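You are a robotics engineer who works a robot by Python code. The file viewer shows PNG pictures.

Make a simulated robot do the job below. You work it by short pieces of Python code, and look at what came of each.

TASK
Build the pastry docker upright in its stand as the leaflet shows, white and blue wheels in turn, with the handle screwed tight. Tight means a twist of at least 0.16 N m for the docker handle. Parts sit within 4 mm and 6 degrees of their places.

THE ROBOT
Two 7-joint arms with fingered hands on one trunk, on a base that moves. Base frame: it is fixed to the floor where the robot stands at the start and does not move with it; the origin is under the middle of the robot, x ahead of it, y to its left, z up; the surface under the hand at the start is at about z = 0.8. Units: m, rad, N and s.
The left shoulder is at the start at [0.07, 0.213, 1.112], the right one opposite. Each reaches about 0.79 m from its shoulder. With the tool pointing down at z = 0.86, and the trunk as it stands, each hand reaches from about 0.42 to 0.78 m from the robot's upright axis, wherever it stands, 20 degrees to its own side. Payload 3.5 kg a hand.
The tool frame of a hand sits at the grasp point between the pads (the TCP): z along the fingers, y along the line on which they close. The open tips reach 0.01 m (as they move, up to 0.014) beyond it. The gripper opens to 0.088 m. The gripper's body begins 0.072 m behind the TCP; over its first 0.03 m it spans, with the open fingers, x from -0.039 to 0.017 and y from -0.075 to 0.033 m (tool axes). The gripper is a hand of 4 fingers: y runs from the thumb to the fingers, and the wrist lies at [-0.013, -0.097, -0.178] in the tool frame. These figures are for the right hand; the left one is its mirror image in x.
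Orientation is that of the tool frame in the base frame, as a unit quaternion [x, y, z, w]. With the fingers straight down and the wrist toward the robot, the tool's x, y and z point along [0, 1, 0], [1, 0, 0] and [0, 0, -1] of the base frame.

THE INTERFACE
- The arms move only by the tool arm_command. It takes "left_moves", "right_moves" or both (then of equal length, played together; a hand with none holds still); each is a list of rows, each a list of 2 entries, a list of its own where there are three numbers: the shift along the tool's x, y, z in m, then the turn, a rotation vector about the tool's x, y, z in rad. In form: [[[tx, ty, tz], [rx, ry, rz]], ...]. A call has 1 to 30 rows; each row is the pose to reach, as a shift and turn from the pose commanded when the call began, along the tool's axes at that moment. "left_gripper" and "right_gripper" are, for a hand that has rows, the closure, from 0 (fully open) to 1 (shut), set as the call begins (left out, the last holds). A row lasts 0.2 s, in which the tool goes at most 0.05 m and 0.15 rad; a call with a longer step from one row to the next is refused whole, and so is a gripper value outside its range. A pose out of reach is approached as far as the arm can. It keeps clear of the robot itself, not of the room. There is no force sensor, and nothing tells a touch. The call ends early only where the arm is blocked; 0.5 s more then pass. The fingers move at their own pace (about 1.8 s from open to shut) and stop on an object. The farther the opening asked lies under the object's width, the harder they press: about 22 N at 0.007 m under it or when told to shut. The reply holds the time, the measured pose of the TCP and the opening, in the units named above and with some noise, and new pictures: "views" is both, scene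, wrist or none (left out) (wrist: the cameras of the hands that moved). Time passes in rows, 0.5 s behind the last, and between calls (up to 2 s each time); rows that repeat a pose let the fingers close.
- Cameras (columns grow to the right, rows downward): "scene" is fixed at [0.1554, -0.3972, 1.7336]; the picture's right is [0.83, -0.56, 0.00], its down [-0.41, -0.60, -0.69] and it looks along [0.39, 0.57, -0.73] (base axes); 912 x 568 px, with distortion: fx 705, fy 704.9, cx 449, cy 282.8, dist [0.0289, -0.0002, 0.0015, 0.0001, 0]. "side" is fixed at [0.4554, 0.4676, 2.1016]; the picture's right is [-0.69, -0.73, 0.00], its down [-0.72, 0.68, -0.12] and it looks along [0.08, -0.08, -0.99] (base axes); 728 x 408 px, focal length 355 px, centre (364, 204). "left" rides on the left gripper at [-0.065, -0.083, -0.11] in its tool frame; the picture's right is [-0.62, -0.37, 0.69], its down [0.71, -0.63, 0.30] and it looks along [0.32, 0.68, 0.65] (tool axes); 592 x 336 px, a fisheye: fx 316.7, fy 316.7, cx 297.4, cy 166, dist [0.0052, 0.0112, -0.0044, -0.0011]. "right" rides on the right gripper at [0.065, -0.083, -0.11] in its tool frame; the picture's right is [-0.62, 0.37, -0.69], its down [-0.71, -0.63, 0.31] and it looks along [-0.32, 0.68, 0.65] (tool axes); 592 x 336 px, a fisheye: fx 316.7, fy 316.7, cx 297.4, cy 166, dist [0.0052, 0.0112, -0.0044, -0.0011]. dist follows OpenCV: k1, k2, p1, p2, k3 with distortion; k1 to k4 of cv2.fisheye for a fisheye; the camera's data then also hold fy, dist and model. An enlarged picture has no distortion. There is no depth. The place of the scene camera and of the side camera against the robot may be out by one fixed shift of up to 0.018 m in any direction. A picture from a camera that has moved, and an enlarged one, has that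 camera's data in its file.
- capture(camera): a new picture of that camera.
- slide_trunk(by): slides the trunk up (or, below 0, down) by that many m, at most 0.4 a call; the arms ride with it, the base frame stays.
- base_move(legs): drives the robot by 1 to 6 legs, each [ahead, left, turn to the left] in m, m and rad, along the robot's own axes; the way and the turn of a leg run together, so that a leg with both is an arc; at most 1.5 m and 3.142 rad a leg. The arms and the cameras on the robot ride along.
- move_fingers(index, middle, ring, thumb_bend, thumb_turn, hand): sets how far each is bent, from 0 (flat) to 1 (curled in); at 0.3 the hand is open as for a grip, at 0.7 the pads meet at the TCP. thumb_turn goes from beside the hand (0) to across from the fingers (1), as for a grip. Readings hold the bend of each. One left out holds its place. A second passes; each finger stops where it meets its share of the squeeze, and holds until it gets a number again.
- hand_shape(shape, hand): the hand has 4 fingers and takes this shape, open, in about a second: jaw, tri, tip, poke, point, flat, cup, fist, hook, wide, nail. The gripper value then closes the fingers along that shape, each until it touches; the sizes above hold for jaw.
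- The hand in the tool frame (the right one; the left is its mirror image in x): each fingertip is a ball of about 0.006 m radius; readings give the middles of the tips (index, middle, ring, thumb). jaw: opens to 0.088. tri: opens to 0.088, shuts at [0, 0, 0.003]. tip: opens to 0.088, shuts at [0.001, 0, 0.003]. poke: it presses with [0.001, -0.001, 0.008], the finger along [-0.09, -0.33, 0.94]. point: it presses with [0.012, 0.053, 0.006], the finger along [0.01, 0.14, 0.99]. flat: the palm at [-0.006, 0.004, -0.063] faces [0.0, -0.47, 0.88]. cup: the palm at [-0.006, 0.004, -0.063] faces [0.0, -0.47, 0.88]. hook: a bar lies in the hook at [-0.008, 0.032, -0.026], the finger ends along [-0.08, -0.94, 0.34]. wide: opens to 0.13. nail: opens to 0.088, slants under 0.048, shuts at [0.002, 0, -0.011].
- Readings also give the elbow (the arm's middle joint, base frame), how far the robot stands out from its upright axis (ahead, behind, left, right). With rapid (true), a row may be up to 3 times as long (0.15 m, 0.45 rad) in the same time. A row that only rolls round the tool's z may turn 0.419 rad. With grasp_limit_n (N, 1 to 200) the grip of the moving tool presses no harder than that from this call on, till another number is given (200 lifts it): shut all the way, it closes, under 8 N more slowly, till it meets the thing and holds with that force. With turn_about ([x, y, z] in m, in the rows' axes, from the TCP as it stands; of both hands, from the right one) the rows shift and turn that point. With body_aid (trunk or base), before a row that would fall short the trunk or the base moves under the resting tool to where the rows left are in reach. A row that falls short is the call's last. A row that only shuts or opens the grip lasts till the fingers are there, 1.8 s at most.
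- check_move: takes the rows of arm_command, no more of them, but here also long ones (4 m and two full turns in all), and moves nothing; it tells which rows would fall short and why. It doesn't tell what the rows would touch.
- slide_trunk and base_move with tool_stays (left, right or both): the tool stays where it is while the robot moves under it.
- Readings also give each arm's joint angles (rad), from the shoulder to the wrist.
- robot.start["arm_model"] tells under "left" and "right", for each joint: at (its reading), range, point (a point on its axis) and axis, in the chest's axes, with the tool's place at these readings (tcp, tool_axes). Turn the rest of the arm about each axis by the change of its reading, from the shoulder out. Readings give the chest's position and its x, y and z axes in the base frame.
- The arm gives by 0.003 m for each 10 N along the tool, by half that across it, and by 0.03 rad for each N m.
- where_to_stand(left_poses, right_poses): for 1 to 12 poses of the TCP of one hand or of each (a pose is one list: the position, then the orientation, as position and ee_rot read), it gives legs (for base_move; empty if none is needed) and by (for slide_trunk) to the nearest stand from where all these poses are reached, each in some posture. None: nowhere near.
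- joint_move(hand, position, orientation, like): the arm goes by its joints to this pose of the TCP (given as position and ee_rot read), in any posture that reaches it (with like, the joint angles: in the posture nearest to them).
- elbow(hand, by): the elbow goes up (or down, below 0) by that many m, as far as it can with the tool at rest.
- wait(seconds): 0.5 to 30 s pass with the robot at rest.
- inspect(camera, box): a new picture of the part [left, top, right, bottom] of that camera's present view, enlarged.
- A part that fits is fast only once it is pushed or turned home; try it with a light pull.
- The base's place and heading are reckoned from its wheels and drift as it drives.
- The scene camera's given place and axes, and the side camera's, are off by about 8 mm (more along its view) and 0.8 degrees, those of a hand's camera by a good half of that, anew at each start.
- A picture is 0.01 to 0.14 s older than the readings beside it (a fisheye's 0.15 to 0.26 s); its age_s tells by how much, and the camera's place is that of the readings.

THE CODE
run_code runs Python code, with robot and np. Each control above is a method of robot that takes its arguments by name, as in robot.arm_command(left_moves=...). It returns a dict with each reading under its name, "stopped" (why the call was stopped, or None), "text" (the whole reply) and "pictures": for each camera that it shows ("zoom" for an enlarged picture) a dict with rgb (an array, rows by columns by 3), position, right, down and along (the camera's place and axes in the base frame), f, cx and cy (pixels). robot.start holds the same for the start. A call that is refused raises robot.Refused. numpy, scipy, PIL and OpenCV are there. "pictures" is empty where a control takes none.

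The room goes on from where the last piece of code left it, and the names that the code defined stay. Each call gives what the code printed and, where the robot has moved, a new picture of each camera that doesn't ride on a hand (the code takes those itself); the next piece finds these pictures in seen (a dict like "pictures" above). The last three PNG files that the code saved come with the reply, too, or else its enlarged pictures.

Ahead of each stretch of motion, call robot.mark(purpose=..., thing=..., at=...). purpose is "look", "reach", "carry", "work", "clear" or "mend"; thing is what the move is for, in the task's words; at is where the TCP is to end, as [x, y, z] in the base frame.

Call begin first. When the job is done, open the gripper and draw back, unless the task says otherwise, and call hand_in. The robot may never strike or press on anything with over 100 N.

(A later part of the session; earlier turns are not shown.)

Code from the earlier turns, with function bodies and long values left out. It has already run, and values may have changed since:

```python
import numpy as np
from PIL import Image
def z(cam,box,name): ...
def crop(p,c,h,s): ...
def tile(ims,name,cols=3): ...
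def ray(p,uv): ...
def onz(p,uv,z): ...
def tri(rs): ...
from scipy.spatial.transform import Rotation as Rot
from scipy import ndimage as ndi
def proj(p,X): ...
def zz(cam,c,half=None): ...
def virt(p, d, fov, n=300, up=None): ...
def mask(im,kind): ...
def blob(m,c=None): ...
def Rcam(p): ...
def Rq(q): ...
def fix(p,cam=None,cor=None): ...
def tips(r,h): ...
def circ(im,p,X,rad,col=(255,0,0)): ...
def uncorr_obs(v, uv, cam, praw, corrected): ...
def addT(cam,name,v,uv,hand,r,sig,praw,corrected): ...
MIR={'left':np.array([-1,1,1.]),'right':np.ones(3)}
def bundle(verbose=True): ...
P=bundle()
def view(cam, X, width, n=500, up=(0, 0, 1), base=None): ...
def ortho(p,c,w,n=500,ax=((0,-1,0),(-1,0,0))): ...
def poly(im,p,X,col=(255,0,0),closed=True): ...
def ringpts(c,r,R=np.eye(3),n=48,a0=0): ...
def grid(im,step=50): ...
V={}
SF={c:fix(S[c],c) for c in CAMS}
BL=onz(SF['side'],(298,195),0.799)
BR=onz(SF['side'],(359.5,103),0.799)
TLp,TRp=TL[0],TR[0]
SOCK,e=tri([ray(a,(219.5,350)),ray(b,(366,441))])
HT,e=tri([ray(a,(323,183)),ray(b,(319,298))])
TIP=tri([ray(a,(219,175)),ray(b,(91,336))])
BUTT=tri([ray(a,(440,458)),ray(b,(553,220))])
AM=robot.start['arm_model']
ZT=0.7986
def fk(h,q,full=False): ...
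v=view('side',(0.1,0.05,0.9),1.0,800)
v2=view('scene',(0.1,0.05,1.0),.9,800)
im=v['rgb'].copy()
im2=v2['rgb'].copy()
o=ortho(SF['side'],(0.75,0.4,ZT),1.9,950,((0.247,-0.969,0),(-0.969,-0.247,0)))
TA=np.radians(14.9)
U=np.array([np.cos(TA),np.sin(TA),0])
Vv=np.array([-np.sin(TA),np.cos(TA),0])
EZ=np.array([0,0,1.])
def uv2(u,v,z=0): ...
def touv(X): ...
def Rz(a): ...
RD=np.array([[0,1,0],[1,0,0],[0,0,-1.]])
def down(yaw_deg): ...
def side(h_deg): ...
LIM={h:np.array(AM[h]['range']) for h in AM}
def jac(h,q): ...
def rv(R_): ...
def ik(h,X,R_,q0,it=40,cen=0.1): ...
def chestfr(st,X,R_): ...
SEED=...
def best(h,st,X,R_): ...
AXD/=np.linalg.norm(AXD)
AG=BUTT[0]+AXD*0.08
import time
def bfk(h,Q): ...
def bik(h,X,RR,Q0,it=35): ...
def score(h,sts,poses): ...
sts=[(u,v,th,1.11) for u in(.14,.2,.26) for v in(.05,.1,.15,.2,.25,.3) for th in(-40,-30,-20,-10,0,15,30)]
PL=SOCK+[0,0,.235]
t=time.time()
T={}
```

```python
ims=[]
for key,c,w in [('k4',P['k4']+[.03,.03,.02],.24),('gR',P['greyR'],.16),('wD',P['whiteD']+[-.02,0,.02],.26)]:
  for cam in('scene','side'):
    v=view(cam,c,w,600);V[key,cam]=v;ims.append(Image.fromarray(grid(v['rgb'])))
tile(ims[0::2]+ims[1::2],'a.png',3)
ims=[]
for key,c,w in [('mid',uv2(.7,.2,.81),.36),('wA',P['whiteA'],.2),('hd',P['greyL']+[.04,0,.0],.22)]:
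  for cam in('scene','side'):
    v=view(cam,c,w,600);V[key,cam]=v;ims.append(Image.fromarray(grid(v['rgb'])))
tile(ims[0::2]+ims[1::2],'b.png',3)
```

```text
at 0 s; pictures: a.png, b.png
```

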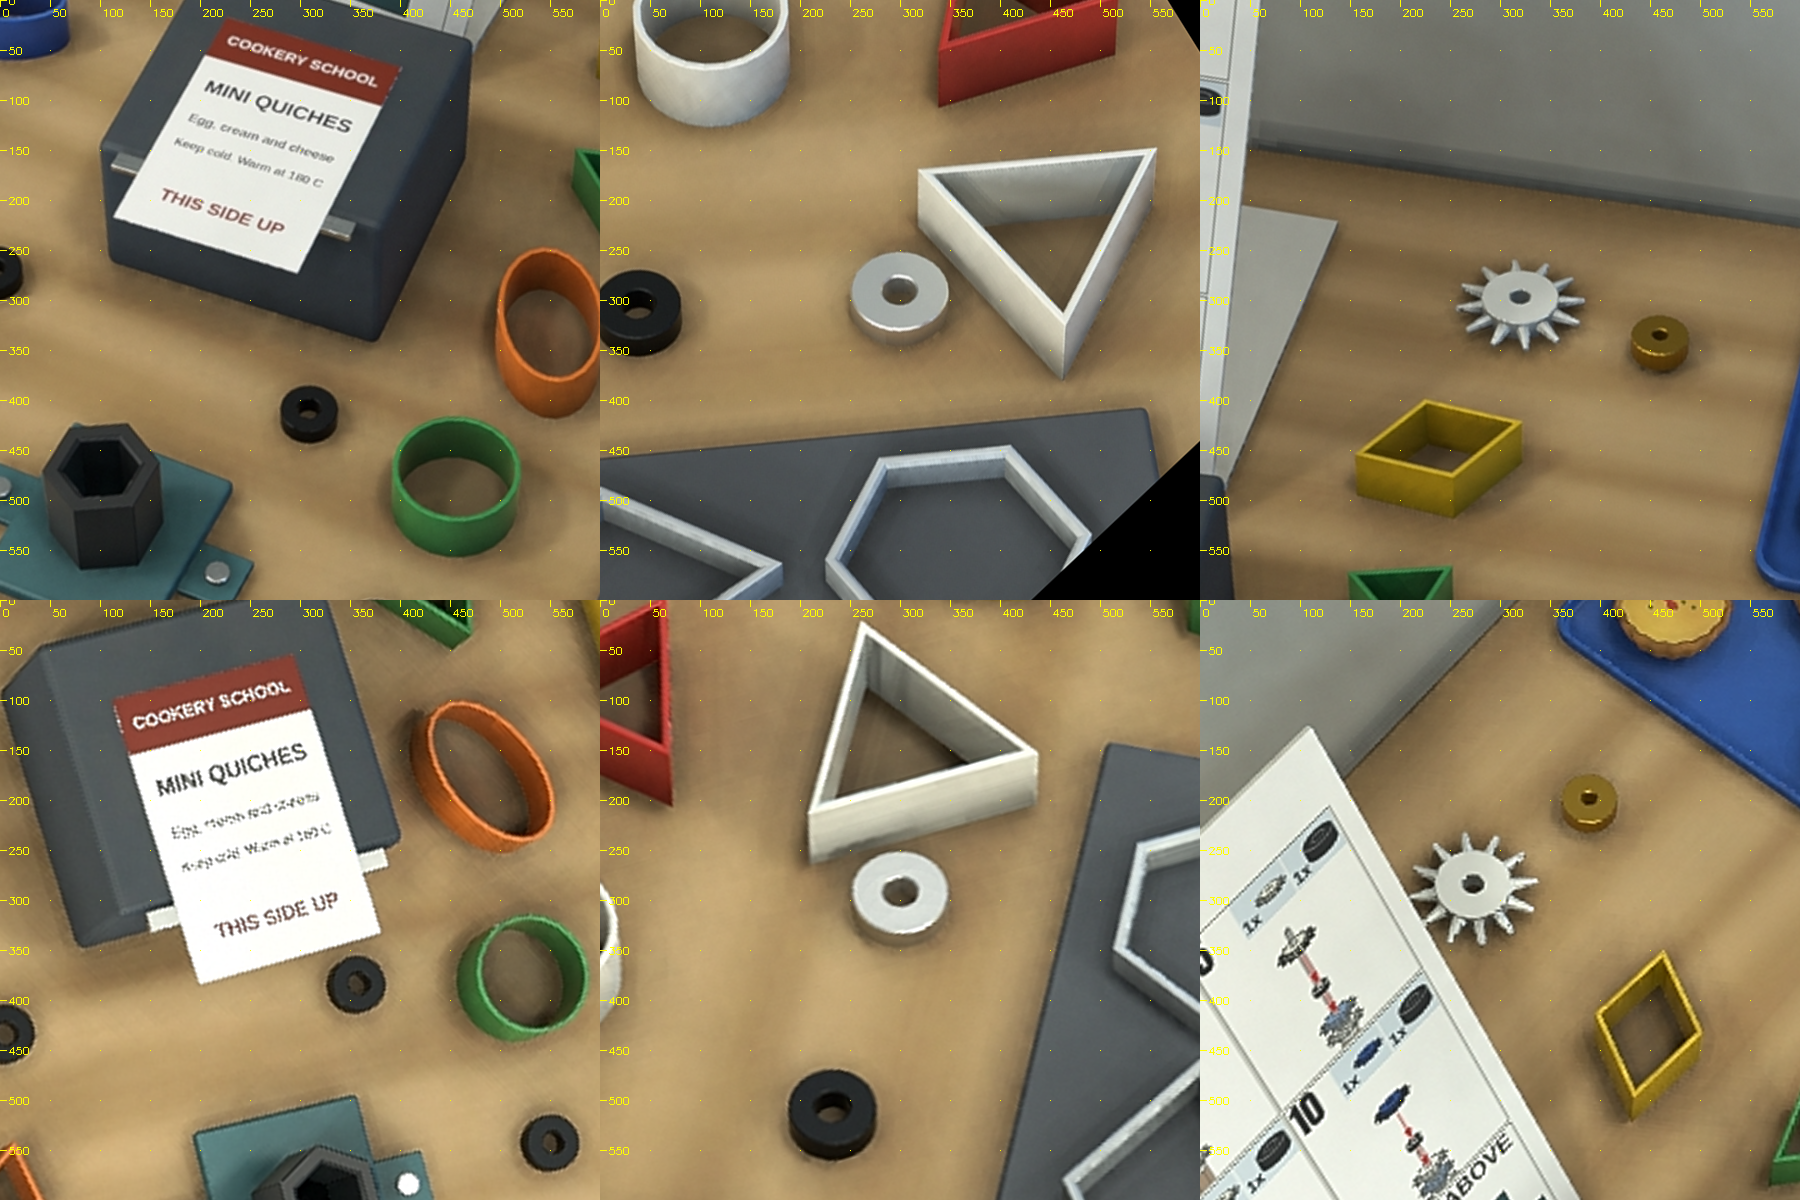

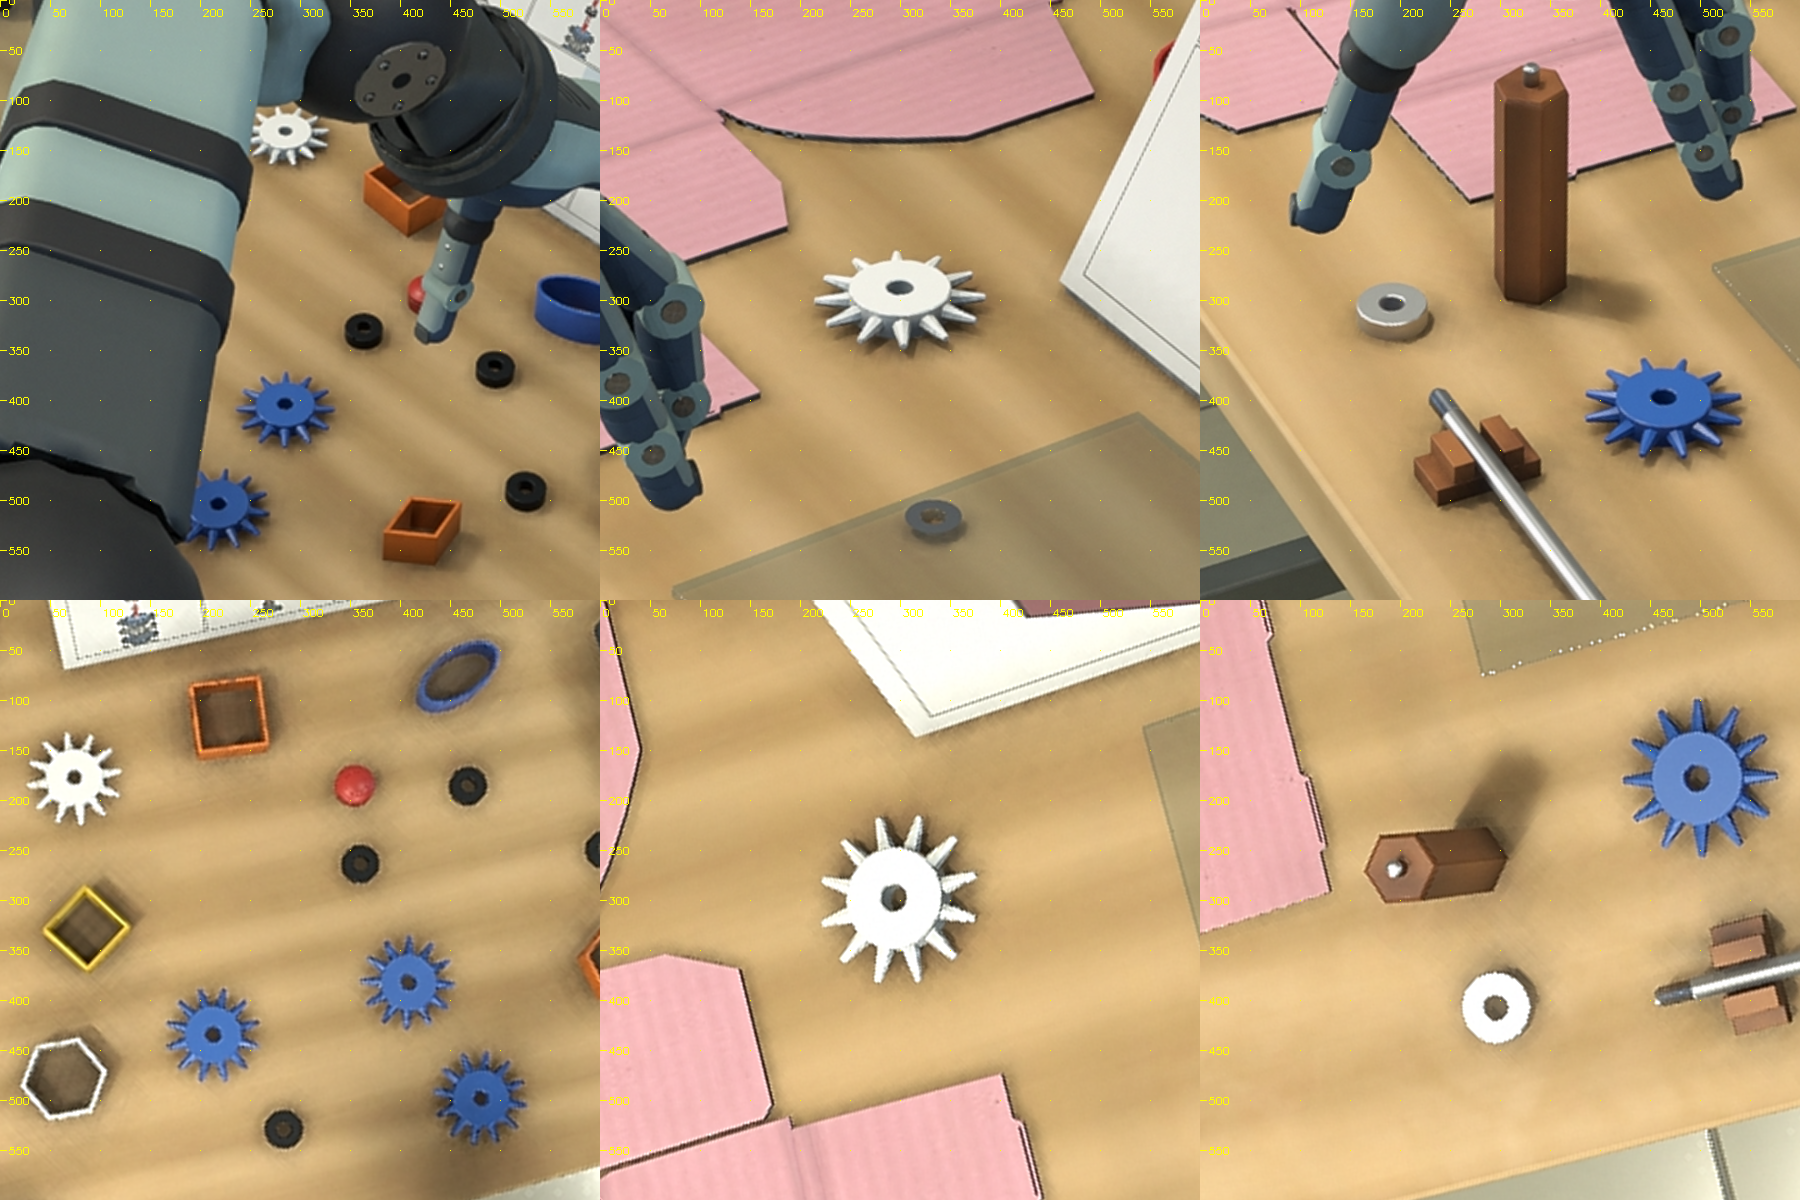

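```python
a,b=V['k4','scene'],V['k4','side']
for n,p,q in [('cardFL',(114,217),(199,384)),('cardFR',(298,272),(381,333)),('cardBL',(221,17),(114,99)),('cardBR',(402,68),(293,56)),('boxFR top',(378,225),(400,238)),('boxFL top',(102,146),(122,312)),('green',(456,467),(530,373)),('orange',(553,314),(489,168))]:
    x,e=tri([ray(a,p),ray(b,q)]);print(n,touv(x),round(e[0]*1e3,1))
print('box bottom',touv(onz(a,(375,341),ZT)),touv(onz(a,(108,260),ZT)),touv(onz(a,(467,152),ZT)))
a,b=V['gR','scene'],V['gR','side']
for n,p,q in [('t1',(318,170),(208,213)),('t2',(464,320),(437,153)),('t3',(557,148),(262,20))]:
    x,e=tri([ray(a,p),ray(b,q)]);print(n,touv(x),round(e[0]*1e3,1))
print('board',touv(onz(a,(545,408),ZT+.008)),touv(onz(a,(0,459),ZT+.008)))
a,b=V['wD','scene'],V['wD','side']
print('leaflet foot',touv(onz(a,(138,222),ZT)),touv(TRp),touv(TLp),touv(BL),touv(BR))
print('diamond',[touv(onz(a,p,ZT+.025)) for p in[(225,401),(322,421),(254,476),(156,456)]],'brass',touv(onz(a,(460,334),ZT+.01)))
a,b=V['wA','scene'],V['wA','side']
print('leaf2 corner',touv(onz(b,(318,138),ZT)))
b=V['mid','side']
for n,p in [('orsq',(230,117)),('blueell',(458,77)),('ysq',(87,328)),('whex',(64,478))]: print(n,touv(onz(b,p,ZT+.022)))
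print('ordia',touv(onz(V['mid','scene'],(422,515),ZT+.022)))
# spike directions
def spikes(n):
    v=view('side',P[n],.08,400);o=ortho(v,P[n],.08,400,(-Vv,-U));m=mask(o,n[0]).astype(float)
    an=np.radians(np.arange(0,360,.5));s=0
    for r in(.021,.023,.025):
        s=s+ndi.map_coordinates(m,[199.5-r/.0002*np.cos(an),199.5-r/.0002*np.sin(an)],order=1)
    return np.degrees(np.angle((s*np.exp(12j*an)).sum())/12)%30
SP={n:spikes(n) for n in P if n[:4] in('blue','whit')};print({k:round(v,1) for k,v in SP.items()})
```

```text
cardFL [ 0.6797 -0.0501  0.874 ] 0.0
cardFR [ 0.6839 -0.1263  0.8748] 0.1
cardBL [ 0.7921 -0.0431  0.8768] 1.3
cardBR [ 0.7973 -0.1199  0.8746] 0.4
boxFR top [ 0.7187 -0.1442  0.8737] 0.2
boxFL top [ 0.7128 -0.0281  0.8712] 0.4
green [ 0.6602 -0.2038  0.8229] 0.0
orange [ 0.7462 -0.2098  0.8215] 0.1
box bottom [ 0.7203 -0.144   0.7986] [ 0.7128 -0.0262  0.7986] [ 0.8302 -0.1386  0.7986]
t1 [ 0.763  -0.5063  0.8238] 0.0
t2 [ 0.7078 -0.5376  0.8254] 0.6
t3 [ 0.7626 -0.5705  0.8245] 0.1
board [ 0.6913 -0.5576  0.8066] [ 0.6913 -0.4152  0.8066]
leaflet foot [ 1.057  -0.1223  0.7986] [ 1.0116 -0.1211  1.064 ] [1.0207 0.2999 1.0624] [0.8729 0.3006 0.799 ] [ 0.8689 -0.1239  0.799 ]
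diamond [array([ 0.9294, -0.194 ,  0.8236]), array([ 0.9267, -0.2362,  0.8236]), array([ 0.89  , -0.2156,  0.8236]), array([ 0.8923, -0.1737,  0.8236])] brass [ 1.0057 -0.2807  0.8086]
leaf2 corner [0.8777 0.7712 0.7986]
orsq [0.816  0.2132 0.8206]
blueell [0.8065 0.0727 0.8206]
ysq [0.7136 0.3272 0.8206]
whex [0.6314 0.3618 0.8206]
ordia [0.6207 0.0332 0.8206]
{'blueA': np.float64(17.0), 'blueB': np.float64(13.2), 'blueC': np.float64(6.5), 'blueD': np.float64(1.0), 'whiteA': np.float64(29.7), 'whiteB': np.float64(16.4), 'whiteC': np.float64(24.8), 'whiteD': np.float64(17.3)}
at 0 s; pictures: 133_zoom.png, 134_zoom.png, 135_zoom.png
```

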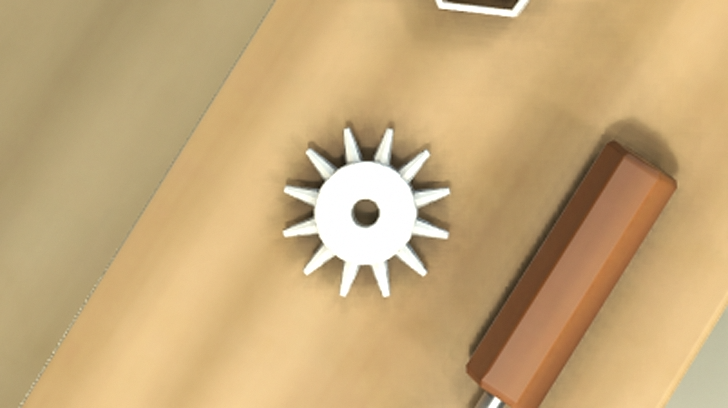

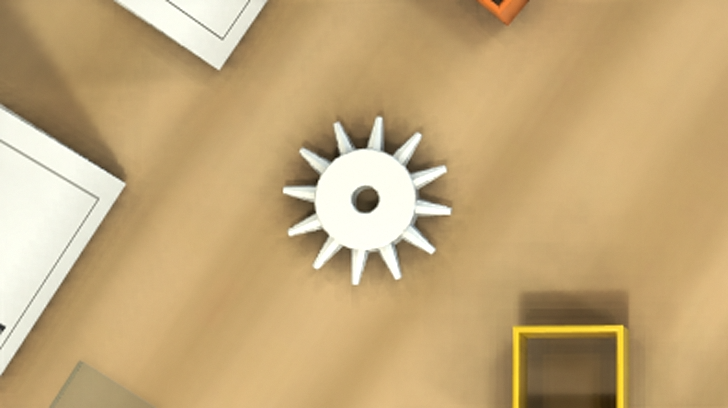

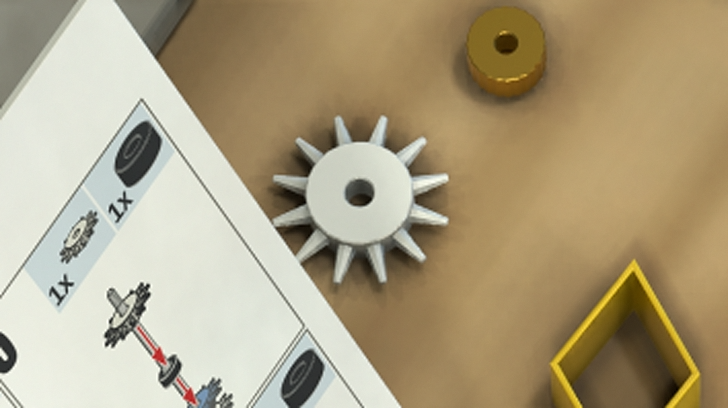

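```python
LAST=robot.start
def rawpose(h,r=None):
    r=r or LAST;return np.array(r[h+'_position']),Rq(r[h+'_ee_rot'])
def rel(p0,R0,X,R_): return [[float(a) for a in R0.T@(X-p0)],[float(a) for a in Rot.from_matrix(R0.T@R_).as_rotvec()]]
p0,R0=rawpose('right')
r=robot.check_move(right_moves=[rel(p0,R0,np.array([.5,.0,.9]),RD),rel(p0,R0,SOCK+[0,0,.12],side(-10))]);print(r)
def P7(X,R_): return [float(a) for a in np.r_[X,Rot.from_matrix(R_).as_quat()]]
print(robot.where_to_stand(right_poses=[P7(AG,down(-.6)),P7(AG+[0,0,.15],down(-.6)),P7(SOCK+[0,0,.03],side(0)),P7(SOCK+[0,0,.12],side(0))])['text'])
print(robot.where_to_stand(right_poses=[P7(P['whiteD'],down(2)),P7(P['greyR'],down(30)),P7(PL,down(40))])['text'])
print(robot.where_to_stand(right_poses=[P7(P['k4'],down(90)),P7(P['greyR'],down(30)),P7(PL,down(20))],left_poses=[P7(P['whiteA'],down(45)),P7(P['greyL'],down(70)),P7(PL,down(-60))])['text'])
```

```text
{'stopped': None, 'text': 'every row is in reach\nright fingertips at the last pose, as now bent (base frame): [[0.626, 0.029, 0.972], [0.627, 0.029, 0.958], [0.625, 0.027, 0.944], [0.559, 0.102, 0.967]]', 'every row is in reach': '', 'right fingertips at the last pose, as now bent (base frame)': [[0.626, 0.029, 0.972], [0.627, 0.029, 0.958], [0.625, 0.027, 0.944], [0.559, 0.102, 0.967]], 'pictures': {}}
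legs: [[0.0, 0.375, 0.0], [0.0, 0.0, 0.262]]
by: 0.0
legs: [[0.375, 0.075, 0.0], [0.0, 0.0, 0.262]]
by: -0.1
legs: None
by: None
at 0 s; pictures: scene, side
```

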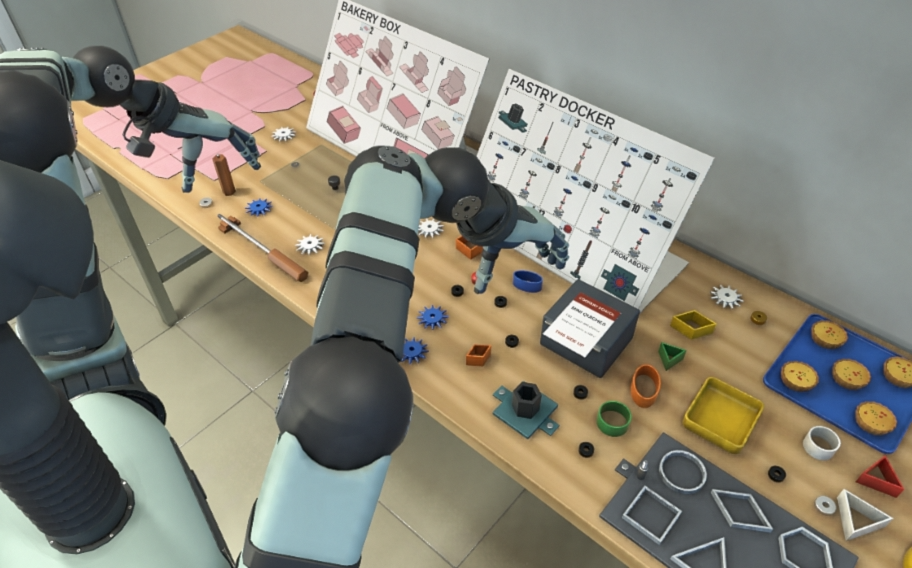

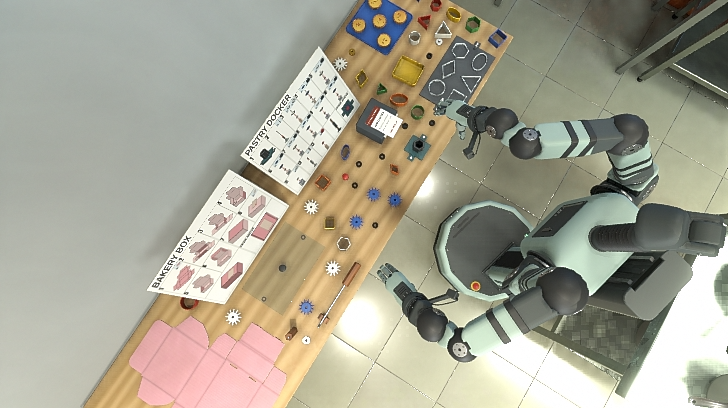

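```python
def chk(h,st,poses,short=True):
    p0,R0=rawpose(h);cp=np.array(LAST['chest position']);th=LAST['robot x, y, heading'][2];rows=[]
    for X,R_ in poses:
        x,r=chestfr(st,X,R_);rows.append(rel(p0,R0,Rz(th)@x+cp,Rz(th)@r))
    try: t=robot.check_move(**{h+'_moves':rows})['text']
    except robot.Refused as e: return 'REF '+str(e)
    t=t.split('\n'+h+' fingertips')[0]
    return 'OK' if t.startswith('every row') else t
up=lambda X,d: X+EZ*d
for st in [(.1,.36,0,1.111),(.1,.45,0,1.111),(.15,.42,0,1.111),(.1,.33,15,1.111),(.1,.45,-10,1.111)]:
    print(st,chk('right',st,[(up(AG,.12),down(0)),(AG,down(0)),(up(AG,.15),down(0)),(up(SOCK,.12),side(-10)),(up(SOCK,.03),side(-10))]))
for st in [(.26,.15,-18,1.111),(.2,.2,-28,1.111),(.2,.15,-25,1.111)]:
    print(st)
    for a in(-30,-50,-70): print(' Lplace',a,chk('left',st,[(up(PL,.03),down(a)),(up(PL,-.04),down(a))]))
    for a in(-20,0,20,50): print(' Rplace',a,chk('right',st,[(up(PL,.03),down(a)),(up(PL,-.04),down(a))]))
    print(' k4',chk('right',st,[(up(P['k4'],.1),down(90)),(P['k4'],down(90))]))
    print(' gR',chk('right',st,[(up(P['greyR'],.1),down(30)),(P['greyR'],down(30))]))
    print(' gL',chk('left',st,[(up(P['greyL'],.1),down(70)),(P['greyL'],down(70))]))
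    print(' wA',chk('left',st,[(up(P['whiteA'],.1),down(45)),(P['whiteA'],down(45))]))
```

```text
(0.1, 0.36, 0, 1.111) right hand would fall short: row 4 (row 4: joint 4 at its end (1 is at the shoulder); short by 0.314 m and 1.03 rad; another posture of the arm reaches the last pose; with body_aid the robot looks for a place from which the rows are in reach)
(0.1, 0.45, 0, 1.111) OK
(0.15, 0.42, 0, 1.111) right hand would fall short: row 4, 5 (row 4: joint 4 at its end (1 is at the shoulder); short by 0.453 m and 1.466 rad; another posture of the arm reaches the last pose; with body_aid the robot looks for a place from which the rows are in reach)
(0.1, 0.33, 15, 1.111) right hand would fall short: row 4, 5 (row 4: joint 4 at its end (1 is at the shoulder); short by 0.413 m and 1.344 rad; another posture of the arm reaches the last pose; with body_aid the robot looks for a place from which the rows are in reach)
(0.1, 0.45, -10, 1.111) OK
(0.26, 0.15, -18, 1.111)
 Lplace -30 left hand would fall short: row 1, 2 (row 1: the arm would meet the robot's body; short by 0.476 m and 0.175 rad; the last pose is in reach with the trunk moved by 0.05 m; with body_aid the robot looks for a place from which the rows are in reach)
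 Lplace -50 left hand would fall short: row 1, 2 (row 1: the arm would meet the robot's body; short by 0.463 m and 0.436 rad; another posture of the arm reaches the last pose; with body_aid the robot looks for a place from which the rows are in reach)
 Lplace -70 left hand would fall short: row 1, 2 (row 1: the arm would meet the robot's body; short by 0.451 m and 0.698 rad; another posture of the arm reaches the last pose; with body_aid the robot looks for a place from which the rows are in reach)
 Rplace -20 OK
 Rplace 0 OK
 Rplace 20 OK
 Rplace 50 OK
 k4 OK
 gR right hand would fall short: row 1, 2 (row 1: the arm is stretched; short by 0.046 m and 0.07 rad; no clear posture reaches the last pose from here; it does with the base 0.071 m ahead and -0.071 to the left; with body_aid the robot looks for a place from which the rows are in reach)
 gL OK
 wA OK
(0.2, 0.2, -28, 1.111)
 Lplace -30 left hand would fall short: row 1, 2 (row 1: the arm would meet the robot's body; short by 0.438 m and 0.017 rad; the last pose is in reach with the trunk moved by 0.05 m; with body_aid the robot looks for a place from which the rows are in reach)
 Lplace -50 left hand would fall short: row 1, 2 (row 1: the arm would meet the robot's body; short by 0.424 m and 0.297 rad; the last pose is in reach with the trunk moved by 0.05 m; with body_aid the robot looks for a place from which the rows are in reach)
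 Lplace -70 left hand would fall short: row 1, 2 (row 1: the arm would meet the robot's body; short by 0.399 m and 0.541 rad; the last pose is in reach with the trunk moved by 0.05 m; with body_aid the robot looks for a place from which the rows are in reach)
 Rplace -20 OK
 Rplace 0 OK
 Rplace 20 OK
 Rplace 50 OK
 k4 OK
 gR right hand would fall short: row 1, 2 (row 1: the arm is stretched; short by 0.173 m and 0.332 rad; no clear posture reaches the last pose from here; it does with the base 0.2 m ahead and 0.0 to the left and the trunk moved by -0.15; with body_aid the robot looks for a place from which the rows are in reach)
 gL OK
 wA OK
(0.2, 0.15, -25, 1.111)
 Lplace -30 left hand would fall short: row 1, 2 (row 1: the arm would meet the robot's body; short by 0.405 m and 0.07 rad; another posture of the arm reaches the last pose; with body_aid the robot looks for a place from which the rows are in reach)
 Lplace -50 left hand would fall short: row 1, 2 (row 1: the arm would meet the robot's body; short by 0.393 m and 0.332 rad; another posture of the arm reaches the last pose; with body_aid the robot looks for a place from which the rows are in reach)
 Lplace -70 left hand would fall short: row 1, 2 (row 1: the arm would meet the robot's body; short by 0.367 m and 0.559 rad; another posture of the arm reaches the last pose; with body_aid the robot looks for a place from which the rows are in reach)
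 Rplace -20 OK
 Rplace 0 OK
 Rplace 20 OK
 Rplace 50 OK
 k4 OK
 gR right hand would fall short: row 1, 2 (row 1: the arm is stretched; short by 0.12 m and 0.209 rad; no clear posture reaches the last pose from here; it does with the base 0.2 m ahead and 0.0 to the left; with body_aid the robot looks for a place from which the rows are in reach)
 gL OK
 wA OK
at 0 s; pictures: scene, side
```

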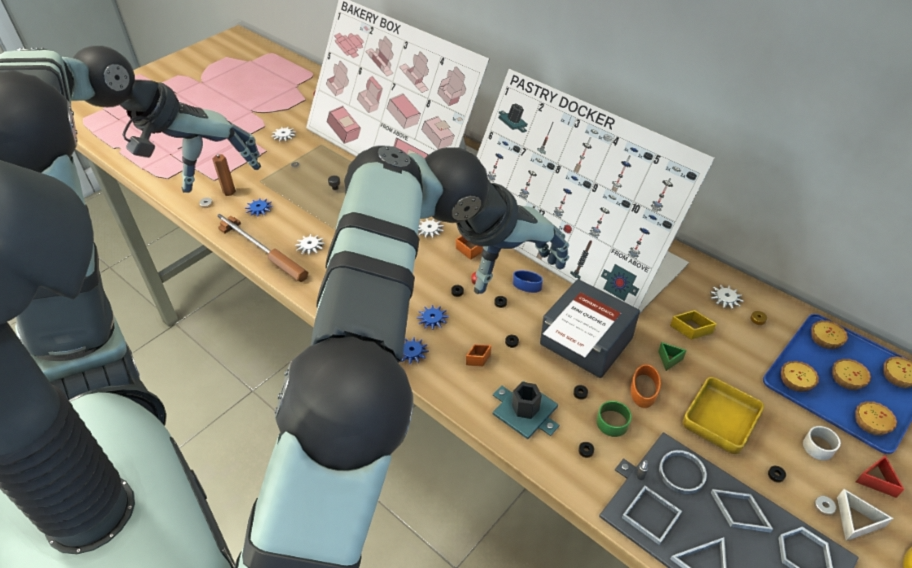

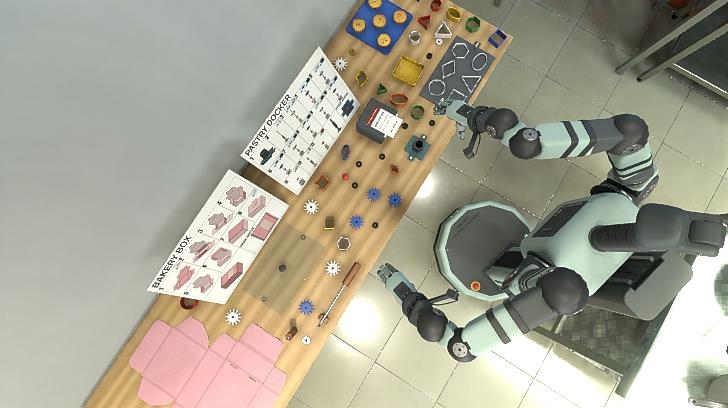

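```python
from scipy.spatial.transform import Slerp
def Rax(ax,deg): return Rot.from_rotvec(np.array(ax,float)*np.radians(deg)).as_matrix()
def tilt(R_,h,deg):  # lean about the closing axis, index side down
    return R_@Rax((0,1,0),-deg if h=='right' else deg)
def path(wps,blend=0.06,vmax=0.045,wmax=0.135,v0=0.012,v1=0.008,n=None):
    # wps: (X,R[,blend]) ; corners rounded; returns poses of the rows
    Xs=[np.array(w[0],float) for w in wps];Rs=[Rot.from_matrix(w[1]) for w in wps];k=wmax/vmax
    L=[max(np.linalg.norm(Xs[i+1]-Xs[i]),(Rs[i].inv()*Rs[i+1]).magnitude()/k,1e-6) for i in range(len(wps)-1)]
    def at(i,t): return Xs[i]+(Xs[i+1]-Xs[i])*t,Rs[i]*Rot.from_rotvec((Rs[i].inv()*Rs[i+1]).as_rotvec()*t)
    def mix(a,b,t): return a[0]+(b[0]-a[0])*t,a[1]*Rot.from_rotvec((a[1].inv()*b[1]).as_rotvec()*t)
    bl=[0]+[(wps[i][2] if len(wps[i])>2 else blend) for i in range(1,len(wps)-1)]+[0]
    D=[]
    for i in range(len(L)):
        ta=min(bl[i]/L[i],.5 if i<len(L)-1 else .7);tb=1-min(bl[i+1]/L[i],.5 if i>0 else .7)
        for t in np.linspace(ta,tb,max(2,int((tb-ta)*L[i]/.003))): D.append(at(i,t))
        if i<len(L)-1 and bl[i+1]>0:
            a=at(i,tb);b=(Xs[i+1],Rs[i+1]);c=at(i+1,min(bl[i+1]/L[i+1],.5 if i+1<len(L)-1 else .7))
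            for t in np.linspace(0,1,30)[1:-1]: D.append(mix(mix(a,b,t),mix(b,c,t),t))
    X=np.array([d[0] for d in D]);Q=Rot.concatenate([d[1] for d in D])
    ds=np.maximum(np.maximum(np.linalg.norm(np.diff(X,axis=0),axis=1),(Q[:-1].inv()*Q[1:]).magnitude()/k),1e-9)
    s=np.r_[0,np.cumsum(ds)];sm=(s[1:]+s[:-1])/2;acc=0.012
    v=np.minimum(vmax,np.minimum(np.sqrt(v0**2+2*acc*sm),np.sqrt(v1**2+2*acc*.6*(s[-1]-sm))))
    t=np.r_[0,np.cumsum(ds/v)];N=n or max(1,int(np.ceil(t[-1])))
    tt=np.minimum(np.linspace(0,t[-1],N+1)[1:],t[-1]);sl=Slerp(t,Q)(tt).as_matrix()
    return [(np.array([np.interp(a,t,X[:,j]) for j in range(3)]),sl[i]) for i,a in enumerate(tt)]
def handsph(h,w=0.04,others=True):
    y=w/2+.006;o=[]
    def chain(pts,rs):
        for i in range(len(pts)-1):
            for t in(0,.33,.67): o.append([*(np.array(pts[i])*(1-t)+np.array(pts[i+1])*t),rs[i]*(1-t)+rs[i+1]*t])
        o.append([*pts[-1],rs[-1]])
    chain([(0.002,y,.005),(.003,y+.002,-.009),(.005,y*.7+.008,-.03),(.006,.015,-.063)],[.006,.008,.009,.012])
    chain([(0,-y,.005),(0,-y-.002,-.014),(.002,-.5*y-.022,-.04),(.002,-.04,-.07)],[.006,.009,.012,.017])
    if others:
        yo=0.05 if others=='open' else y
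        chain([(-.009,yo,.004),(-.009,yo+.004,-.01),(-.009,yo*.7+.014,-.032),(-.01,.018,-.066)],[.006,.008,.009,.012])
        chain([(-.023,yo,.001),(-.024,yo+.002,-.014),(-.026,yo*.7+.01,-.034),(-.027,.013,-.066)],[.006,.008,.009,.012])
    o+=[[-.01,-.005,-.085,.029],[-.01,-.03,-.1,.032],[-.013,-.058,-.126,.047],[-.013,-.097,-.178,.05],[.068,-.09,-.116,.026],[.04,-.085,-.135,.015]]
    o=np.array(o);o[:,:3]*=MIR[h];return o
CYL={'orsq':(.816,.213,.033,.025),'blueell':(.8065,.0727,.031,.025),'ysq':(.7136,.327,.027,.025),'whex':(.631,.362,.027,.025),'ordia':(.6207,.033,.024,.025),'green':(.660,-.204,.027,.025),'orange':(.746,-.21,.036,.025),'diamond':(.91,-.205,.037,.025),'gtri':(.825,-.21,.025,.025),'brass':(1.0057,-.2807,.013,.01),'wcyl':(.825,-.455,.022,.025),'rest':(.546,.625,.022,.018),'knob':(.76,.55,.014,.03),'sock':(*touv(SOCK)[:2],.022,.048),'post':(.60,-.283,.007,.04)}
BOX={'box':([.713,-.146,ZT],[.832,-.022,.875]),'card':([.68,-.127,.873],[.72,-.048,.876]),'tray':([.72,-.385,ZT],[.83,-.275,.82]),'board':([.515,-.565,ZT],[.692,-.272,.815]),'plate':([.55,-.13,ZT],[.632,-.048,.807]),'pane':([.67,.41,ZT],[.85,.70,.802]),'table':([.502,-.66,.76],[1.1,1.3,ZT])}
GONE=set();STACK=[0.0];AXIN=[False];HANDLE_ON=[False]
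def clear(h,poses,w=0.04,others=True,skip=(),extra=None):
    hs=handsph(h,w,others)
    if extra is not None: hs=np.vstack([hs,extra])
    out={}
    X=np.array([x+hs[:,:3]@r.T for x,r in poses]);X=np.stack([X@U,X@Vv,X[...,2]],-1);r=hs[:,3]
    def cyl(u,v,rad,z0,z1):
        a=np.hypot(X[...,0]-u,X[...,1]-v)-rad;b=np.maximum(X[...,2]-z1,z0-X[...,2])
        return np.hypot(np.maximum(a,0),np.maximum(b,0))+np.minimum(np.maximum(a,b),0)-r
    D={n:cyl(c[0],c[1],c[2],ZT,ZT+c[3]) for n,c in CYL.items()}
    for n,(lo,hi) in BOX.items():
        q=np.maximum(np.array(lo)-X,X-np.array(hi));D[n]=np.linalg.norm(np.maximum(q,0),axis=-1)+np.minimum(q.max(-1),0)-r
    for n,p in P.items():
        if n in GONE: continue
        t=touv(p);rad,ht={'k':(.0115,.009),'g':(.013,.008),'b':(.0285,.01),'w':(.0285,.01),'c':(.0125,.016),'h':(.014,.098)}[n[0]]
        D[n]=cyl(t[0],t[1],rad,ZT,ZT+ht)
    def seg(a,b,rad):
        a=np.array(a);b=np.array(b);t=np.clip((X-a)@(b-a)/((b-a)@(b-a)),0,1);return np.linalg.norm(X-a-t[...,None]*(b-a),axis=-1)-rad-r
    tr=[(.763,-.5063),(.7078,-.5376),(.7626,-.5705)]
    D['wtri']=np.min([seg((*tr[i],z),(*tr[(i+1)%3],z),0) for i in range(3) for z in(.805,.812,.818,.824)],0)
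    for n,v0,v1 in[('leaf1',-.124,.301),('leaf2',.35,.772)]:
        e=np.array([.145,0,.265]);t=np.clip((X-[.87,0,ZT])@e/(e@e),0,1);c=np.array([.87,0,ZT])+t[...,None]*e;c[...,1]=np.clip(X[...,1],v0,v1)
        D[n]=np.linalg.norm(X-c,axis=-1)-r-.002
    if AXIN[0]:
        s=touv(SOCK);D['rod']=cyl(s[0],s[1],.004,ZT,1.071);D['grip']=cyl(s[0],s[1],.014,ZT,.897)
        if STACK[0]>0: D['stack']=cyl(s[0],s[1],.0285,.897,.897+STACK[0])
        if HANDLE_ON[0]: D['top']=cyl(s[0],s[1],.014,1.05,1.16)
    res=sorted([(round(float(d.min())*1e3,1),n,*[int(a) for a in np.unravel_index(d.argmin(),d.shape)]) for n,d in D.items() if n not in skip])
    return res[:4]
def chk2(st,Lp=None,Rp=None):
    cp=np.array(LAST['chest position']);th=LAST['robot x, y, heading'][2];kw={}
    n=max(len(Lp or []),len(Rp or []))
    for h,ps in(('left',Lp),('right',Rp)):
        if not ps: continue
        p0,R0=rawpose(h);rows=[]
        for X,R_ in ps+[ps[-1]]*(n-len(ps)):
            if st is None: x,r=X,R_
            else: x,r=chestfr(st,X,R_);x,r=Rz(th)@x+cp,Rz(th)@r
            rows.append(rel(p0,R0,x,r))
        kw[h+'_moves']=rows
    try: t=robot.check_move(**kw)['text']
    except robot.Refused as e: return 'REF '+str(e)
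    t='\n'.join(l for l in t.split('\n') if 'fingertips at' not in l).replace('; with body_aid the robot looks for a place from which the rows are in reach','')
    return 'OK' if t.startswith('every row') else t
AG=BUTT[0]+AXD*0.064;AG[2]=ZT+.0145
RPARK=(np.array([.36,-.42,1.08]),RD)
INS=SOCK.copy();INS[2]=.870
for hd in(-40,-25,-10,0,10):
    print(hd,chk2(None,[(up(AG,.1),down(-.6)),(AG,down(-.6)),(up(AG,.15),down(-.6)),(up(INS,.08),side(hd)),(INS,side(hd))],[RPARK]),clear('left',[(INS,side(hd))],.028))
print(clear('left',[(AG,down(-.6))],.044))
for B in[(.235,-.24,35,1.111),(.25,-.2,25,1.111),(.26,-.15,25,1.111),(.24,-.15,35,1.111),(.28,-.25,15,1.111),(.26,-.27,25,1.111)]:
    print(B)
    for n,y in[('greyR',30),('whiteD',32),('k4',90)]:
        print(' ',n,chk2(B,None,[(up(P[n],.12),down(y)),(up(P[n],.008),down(y)),(up(P[n],.2),down(y)),(up(PL,.03),down(max(y,50))),(up(PL,-.03),down(max(y,50)))]))
```

```text
-40 right hand would fall short: row 1, 2, 3, 4, 5 (row 1: joint 1, 5 at its end (1 is at the shoulder); short by 0.111 m and 0.0 rad; another posture of the arm reaches the last pose) [(-1.7, 'table', 0, 44), (12.1, 'sock', 0, 4), (47.7, 'plate', 0, 7), (78.7, 'card', 0, 10)]
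-25 left hand would fall short: row 4 (row 4: the arm would meet the robot's body; short by 0.27 m and 0.96 rad; another posture of the arm reaches the last pose)
right hand would fall short: row 1, 2, 3, 4, 5 (row 1: joint 1, 5 at its end (1 is at the shoulder); short by 0.111 m and 0.0 rad; another posture of the arm reaches the last pose) [(12.1, 'sock', 0, 4), (19.1, 'table', 0, 44), (46.9, 'plate', 0, 8), (75.6, 'card', 0, 0)]
-10 left hand would fall short: row 4, 5 (row 4: the arm would meet the robot's body; short by 0.333 m and 1.117 rad; another posture of the arm reaches the last pose)
right hand would fall short: row 1, 2, 3, 4, 5 (row 1: joint 1, 5 at its end (1 is at the shoulder); short by 0.111 m and 0.0 rad; another posture of the arm reaches the last pose) [(12.1, 'sock', 0, 4), (31.0, 'table', 0, 44), (45.8, 'plate', 0, 9), (71.2, 'card', 0, 0)]
0 left hand would fall short: row 4, 5 (row 4: the arm would meet the robot's body; short by 0.352 m and 1.134 rad; another posture of the arm reaches the last pose)
right hand would fall short: row 1, 2, 3, 4, 5 (row 1: joint 1, 5 at its end (1 is at the shoulder); short by 0.111 m and 0.0 rad; another posture of the arm reaches the last pose) [(12.1, 'sock', 0, 4), (33.5, 'table', 0, 44), (45.8, 'plate', 0, 9), (68.7, 'card', 0, 0)]
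10 left hand would fall short: row 4, 5 (row 4: the arm would meet the robot's body; short by 0.364 m and 1.134 rad; another posture of the arm reaches the last pose)
right hand would fall short: row 1, 2, 3, 4, 5 (row 1: joint 1, 5 at its end (1 is at the shoulder); short by 0.111 m and 0.0 rad; another posture of the arm reaches the last pose) [(12.1, 'sock', 0, 4), (31.6, 'table', 0, 44), (47.0, 'plate', 0, 8), (65.8, 'k5', 0, 9)]
[(3.5, 'table', 0, 0), (5.7, 'whiteB', 0, 1), (70.7, 'whex', 0, 4), (83.3, 'pane', 0, 23)]
(0.235, -0.24, 35, 1.111)
  greyR right hand would fall short: row 1, 2, 3, 4 (row 1: joint 4 at its end (1 is at the shoulder); short by 0.281 m and 0.035 rad; another posture of the arm reaches the last pose)
  whiteD OK
  k4 OK
(0.25, -0.2, 25, 1.111)
  greyR right hand would fall short: row 1, 2, 3, 4, 5 (row 1: joint 1, 5 at its end (1 is at the shoulder); short by 0.166 m and 0.017 rad; another posture of the arm reaches the last pose)
  whiteD OK
  k4 OK
(0.26, -0.15, 25, 1.111)
  greyR right hand would fall short: row 1, 2, 3, 4, 5 (row 1: joint 1, 5 at its end (1 is at the shoulder); short by 0.225 m and 0.017 rad; the last pose is in reach with the trunk moved by -0.05 m)
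  whiteD right hand would fall short: row 5 (row 5: joint 4 at its end (1 is at the shoulder); short by 0.021 m and 0.0 rad; the last pose is in reach with the trunk moved by -0.05 m)
  k4 OK
(0.24, -0.15, 35, 1.111)
  greyR right hand would fall short: row 1, 2, 3, 4, 5 (row 1: joint 4 at its end (1 is at the shoulder); short by 0.372 m and 0.035 rad; the last pose is in reach with the trunk moved by -0.1 m)
  whiteD right hand would fall short: row 5 (row 5: joint 4 at its end (1 is at the shoulder); short by 0.052 m and 0.0 rad; the last pose is in reach with the trunk moved by -0.1 m)
  k4 OK
(0.28, -0.25, 15, 1.111)
  greyR right hand would fall short: row 4 (row 4: joint 3, 5 at its end (1 is at the shoulder); short by 0.423 m and 0.332 rad; another posture of the arm reaches the last pose)
  whiteD OK
  k4 OK
(0.26, -0.27, 25, 1.111)
  greyR right hand would fall short: row 4, 5 (row 4: joint 3, 5 at its end (1 is at the shoulder); short by 0.388 m and 0.314 rad; another posture of the arm reaches the last pose)
  whiteD OK
  k4 OK
at 0 s; pictures: scene, side
```

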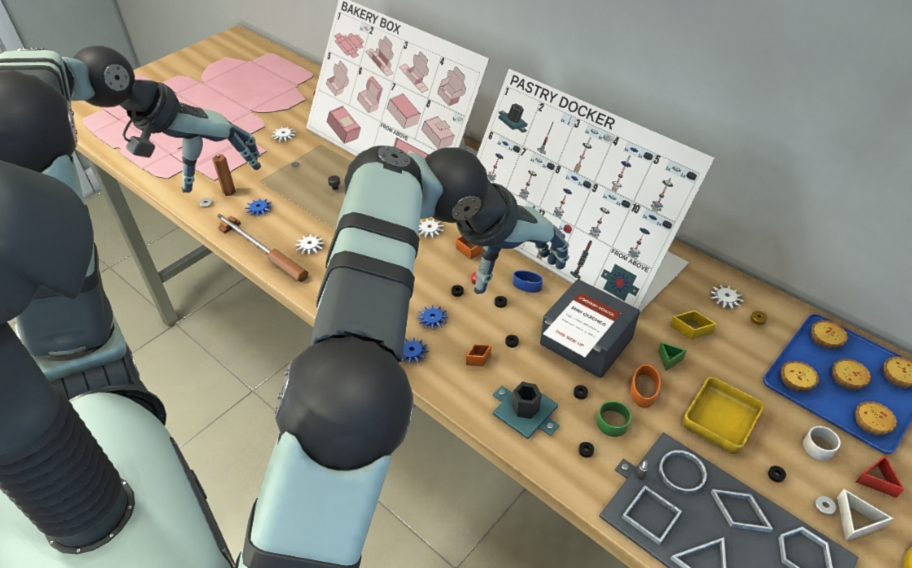

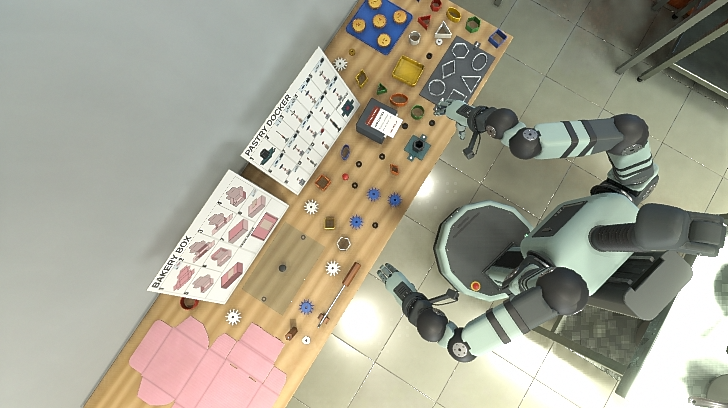

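```python
rng=np.random.default_rng(0)
def swiv(h,pts):
    s,e,w=pts[:,1],pts[:,3],pts[:,5];a=w-s;a/=np.linalg.norm(a,axis=1,keepdims=True)
    d=-EZ-(a@-EZ)[:,None]*a;d/=np.linalg.norm(d,axis=1,keepdims=True);o=np.cross(a,d)*(1 if h=='left' else -1)
    return np.degrees(np.arctan2(((e-s)*o).sum(1),((e-s)*d).sum(1)))
def manifold(h,x,r,N=500):
    lo,hi=LIM[h].T;Q=rng.uniform(lo,hi,(N,7));X=np.tile(x,(N,1));RR=np.tile(r,(N,1,1))
    for k in range(40):
        xx,rr,pts,axs=bfk(h,Q)
        e=np.concatenate([X-xx,0.2*Rot.from_matrix(RR@rr.transpose(0,2,1)).as_rotvec()],1)
        J=np.concatenate([np.cross(axs,xx[:,None]-pts),0.2*axs],2).transpose(0,2,1)
        dq=(J.transpose(0,2,1)@np.linalg.solve(J@J.transpose(0,2,1)+2e-4*np.eye(6),e[...,None]))[...,0]
        Q=np.clip(Q+dq*np.minimum(1,.5/np.maximum(np.abs(dq).max(1,keepdims=True),1e-9)),lo,hi)
    ok=np.linalg.norm(e,axis=1)<1e-3
    return Q[ok],swiv(h,pts[ok]),np.minimum((Q-lo).min(1),(hi-Q).min(1))[ok],pts[ok]
def show(h,st,X,R_,name):
    Q,sw,m,pts=manifold(h,*chestfr(st,X,R_));s=''
    sw=(sw+90)%360-90
    for a in range(-60,240,10):
        k=(sw>=a)&(sw<a+10);s+=' ' if not k.any() else str(min(9,int(m[k].max()*10)))
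    print('%-14s'%name,h[0],'|'+s+'|')
print(' '*17+'|      0        90       180   |')
for h in('left','right'): print(h,swiv(h,bfk(h,np.array([AM[h]['at']]))[2]))
S0=(0,0,-14.9,1.111)
show('left',S0,AG,down(0),'axle')
for hd in(-40,-25,-10): show('left',S0,INS,side(hd),'ins%d'%hd);show('left',S0,up(INS,.08),side(hd),'ins%d up'%hd)
for B in[(.235,-.24,35,1.111),(.26,-.22,25,1.111),(.26,-.22,25,1.03)]:
  print(B)
  for n,y in[('greyR',30),('greyR',0),('whiteD',32),('k4',90),('k6',0),('k5',45)]: show('right',B,P[n],down(y),n+str(y))
  for y in(10,40,70,100): show('right',B,up(PL,.02),down(y),'place%d'%y)
for A in[(.2,.2,-28,1.111),(.2,.2,-28,1.21)]:
  print(A)
  for n,y in[('greyL',70),('whiteA',45),('blueA',32),('whiteB',1),('k7',-30),('k7',0),('blueC',-38),('k3',-45),('whiteC',-20),('k1',-30)]: show('left',A,P[n],down(y),n+str(y))
  for y in(-30,-60,-90): show('left',A,up(PL,.02),down(y),'place%d'%y)
  show('right',A,P['k5'],down(20),'k5')
  for y in(-90,-45,0,45,90): show('right',A,up(PL,.04),down(y),'place%d'%y)
```

```text
|      0        90       180   |
left [-170.4994]
right [167.9714]
axle           l |  33     010002688202356776432|
ins-40         l |        023676543210    0     |
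ins-40 up      l |        01355543210  00110    |
ins-25         l |      0235654321100023210     |
ins-25 up      l |      0124554322111044210     |
ins-10         l |     12332100     3           |
ins-10 up      l |    0123210     031           |
(0.235, -0.24, 35, 1.111)
greyR30        r |            1223333333334421  |
greyR0         r |22222211    122222222222222210|
whiteD32       r |3100         13567888898876655|
k490           r |             244333333334310  |
k60            r |0001111      01111111111111111|
k545           r |                              |
place10        r |                    010       |
place40        r |                  0220        |
place70        r |                12210         |
place100       r |              0233210         |
(0.26, -0.22, 25, 1.111)
greyR30        r |            1333333333333321  |
greyR0         r |1011220     022222222222222220|
whiteD32       r |            023667788876654433|
k490           r |           0134444433344210   |
k60            r |   010        1111111111111111|
k545           r |                              |
place10        r |                    011       |
place40        r |                  0221        |
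place70        r |                122210        |
place100       r |              02444310        |
(0.26, -0.22, 25, 1.03)
greyR30        r |             122222221022221  |
greyR0         r |              1111111101111110|
whiteD32       r |10          023456799876554333|
k490           r |             13333333333210   |
k60            r | 000000   00   000   000000000|
k545           r |                              |
place10        r |                      0       |
place40        r |                   110        |
place70        r |                02320         |
place100       r |               134320         |
(0.2, 0.2, -28, 1.111)
greyL70        l |    133112    0112223333334444|
whiteA45       l |66652002443210    577668888776|
blueA32        l |02333320    010112233333333333|
whiteB1        l |0000 000    000000000000000   |
k7-30          l |                              |
k70            l |                              |
blueC-38       l |        0000000   0000000     |
k3-45          l |           012345666654210    |
whiteC-20      l |  020         0666655555555432|
k1-30          l |   0         02344433333320   |
place-30       l |                   0122210    |
place-60       l |                 135533110    |
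place-90       l |               02466443210    |
k5             r |            13568888887543210 |
place-90       r |                        00    |
place-45       r |                    12210     |
place0         r |                0244210       |
place45        r |               03554322221    |
place90        r |               001355210      |
(0.2, 0.2, -28, 1.21)
greyL70        l |655543024554321012345666666666|
whiteA45       l |23210 0122110001  1 1223322 11|
blueA32        l |543213344555321123455555555555|
whiteB1        l | 00   0122211012222222222220  |
k7-30          l |          1111111111111100    |
k70            l |         00111111110   010    |
blueC-38       l |     01102222222222222210     |
k3-45          l |         0235778887654321     |
whiteC-20      l |00121100      1588777777776432|
k1-30          l |           02466666555553210  |
place-30       l |                  0122210     |
place-60       l |               01345443210    |
place-90       l |              124666543210    |
k5             r |  110      0247899999865432100|
place-90       r |                      011     |
place-45       r |                   0233210    |
place0         r |               024544221100   |
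place45        r |              1347754333210   |
place90        r |                  37661       |
at 0 s; pictures: none, as the robot has not moved
```

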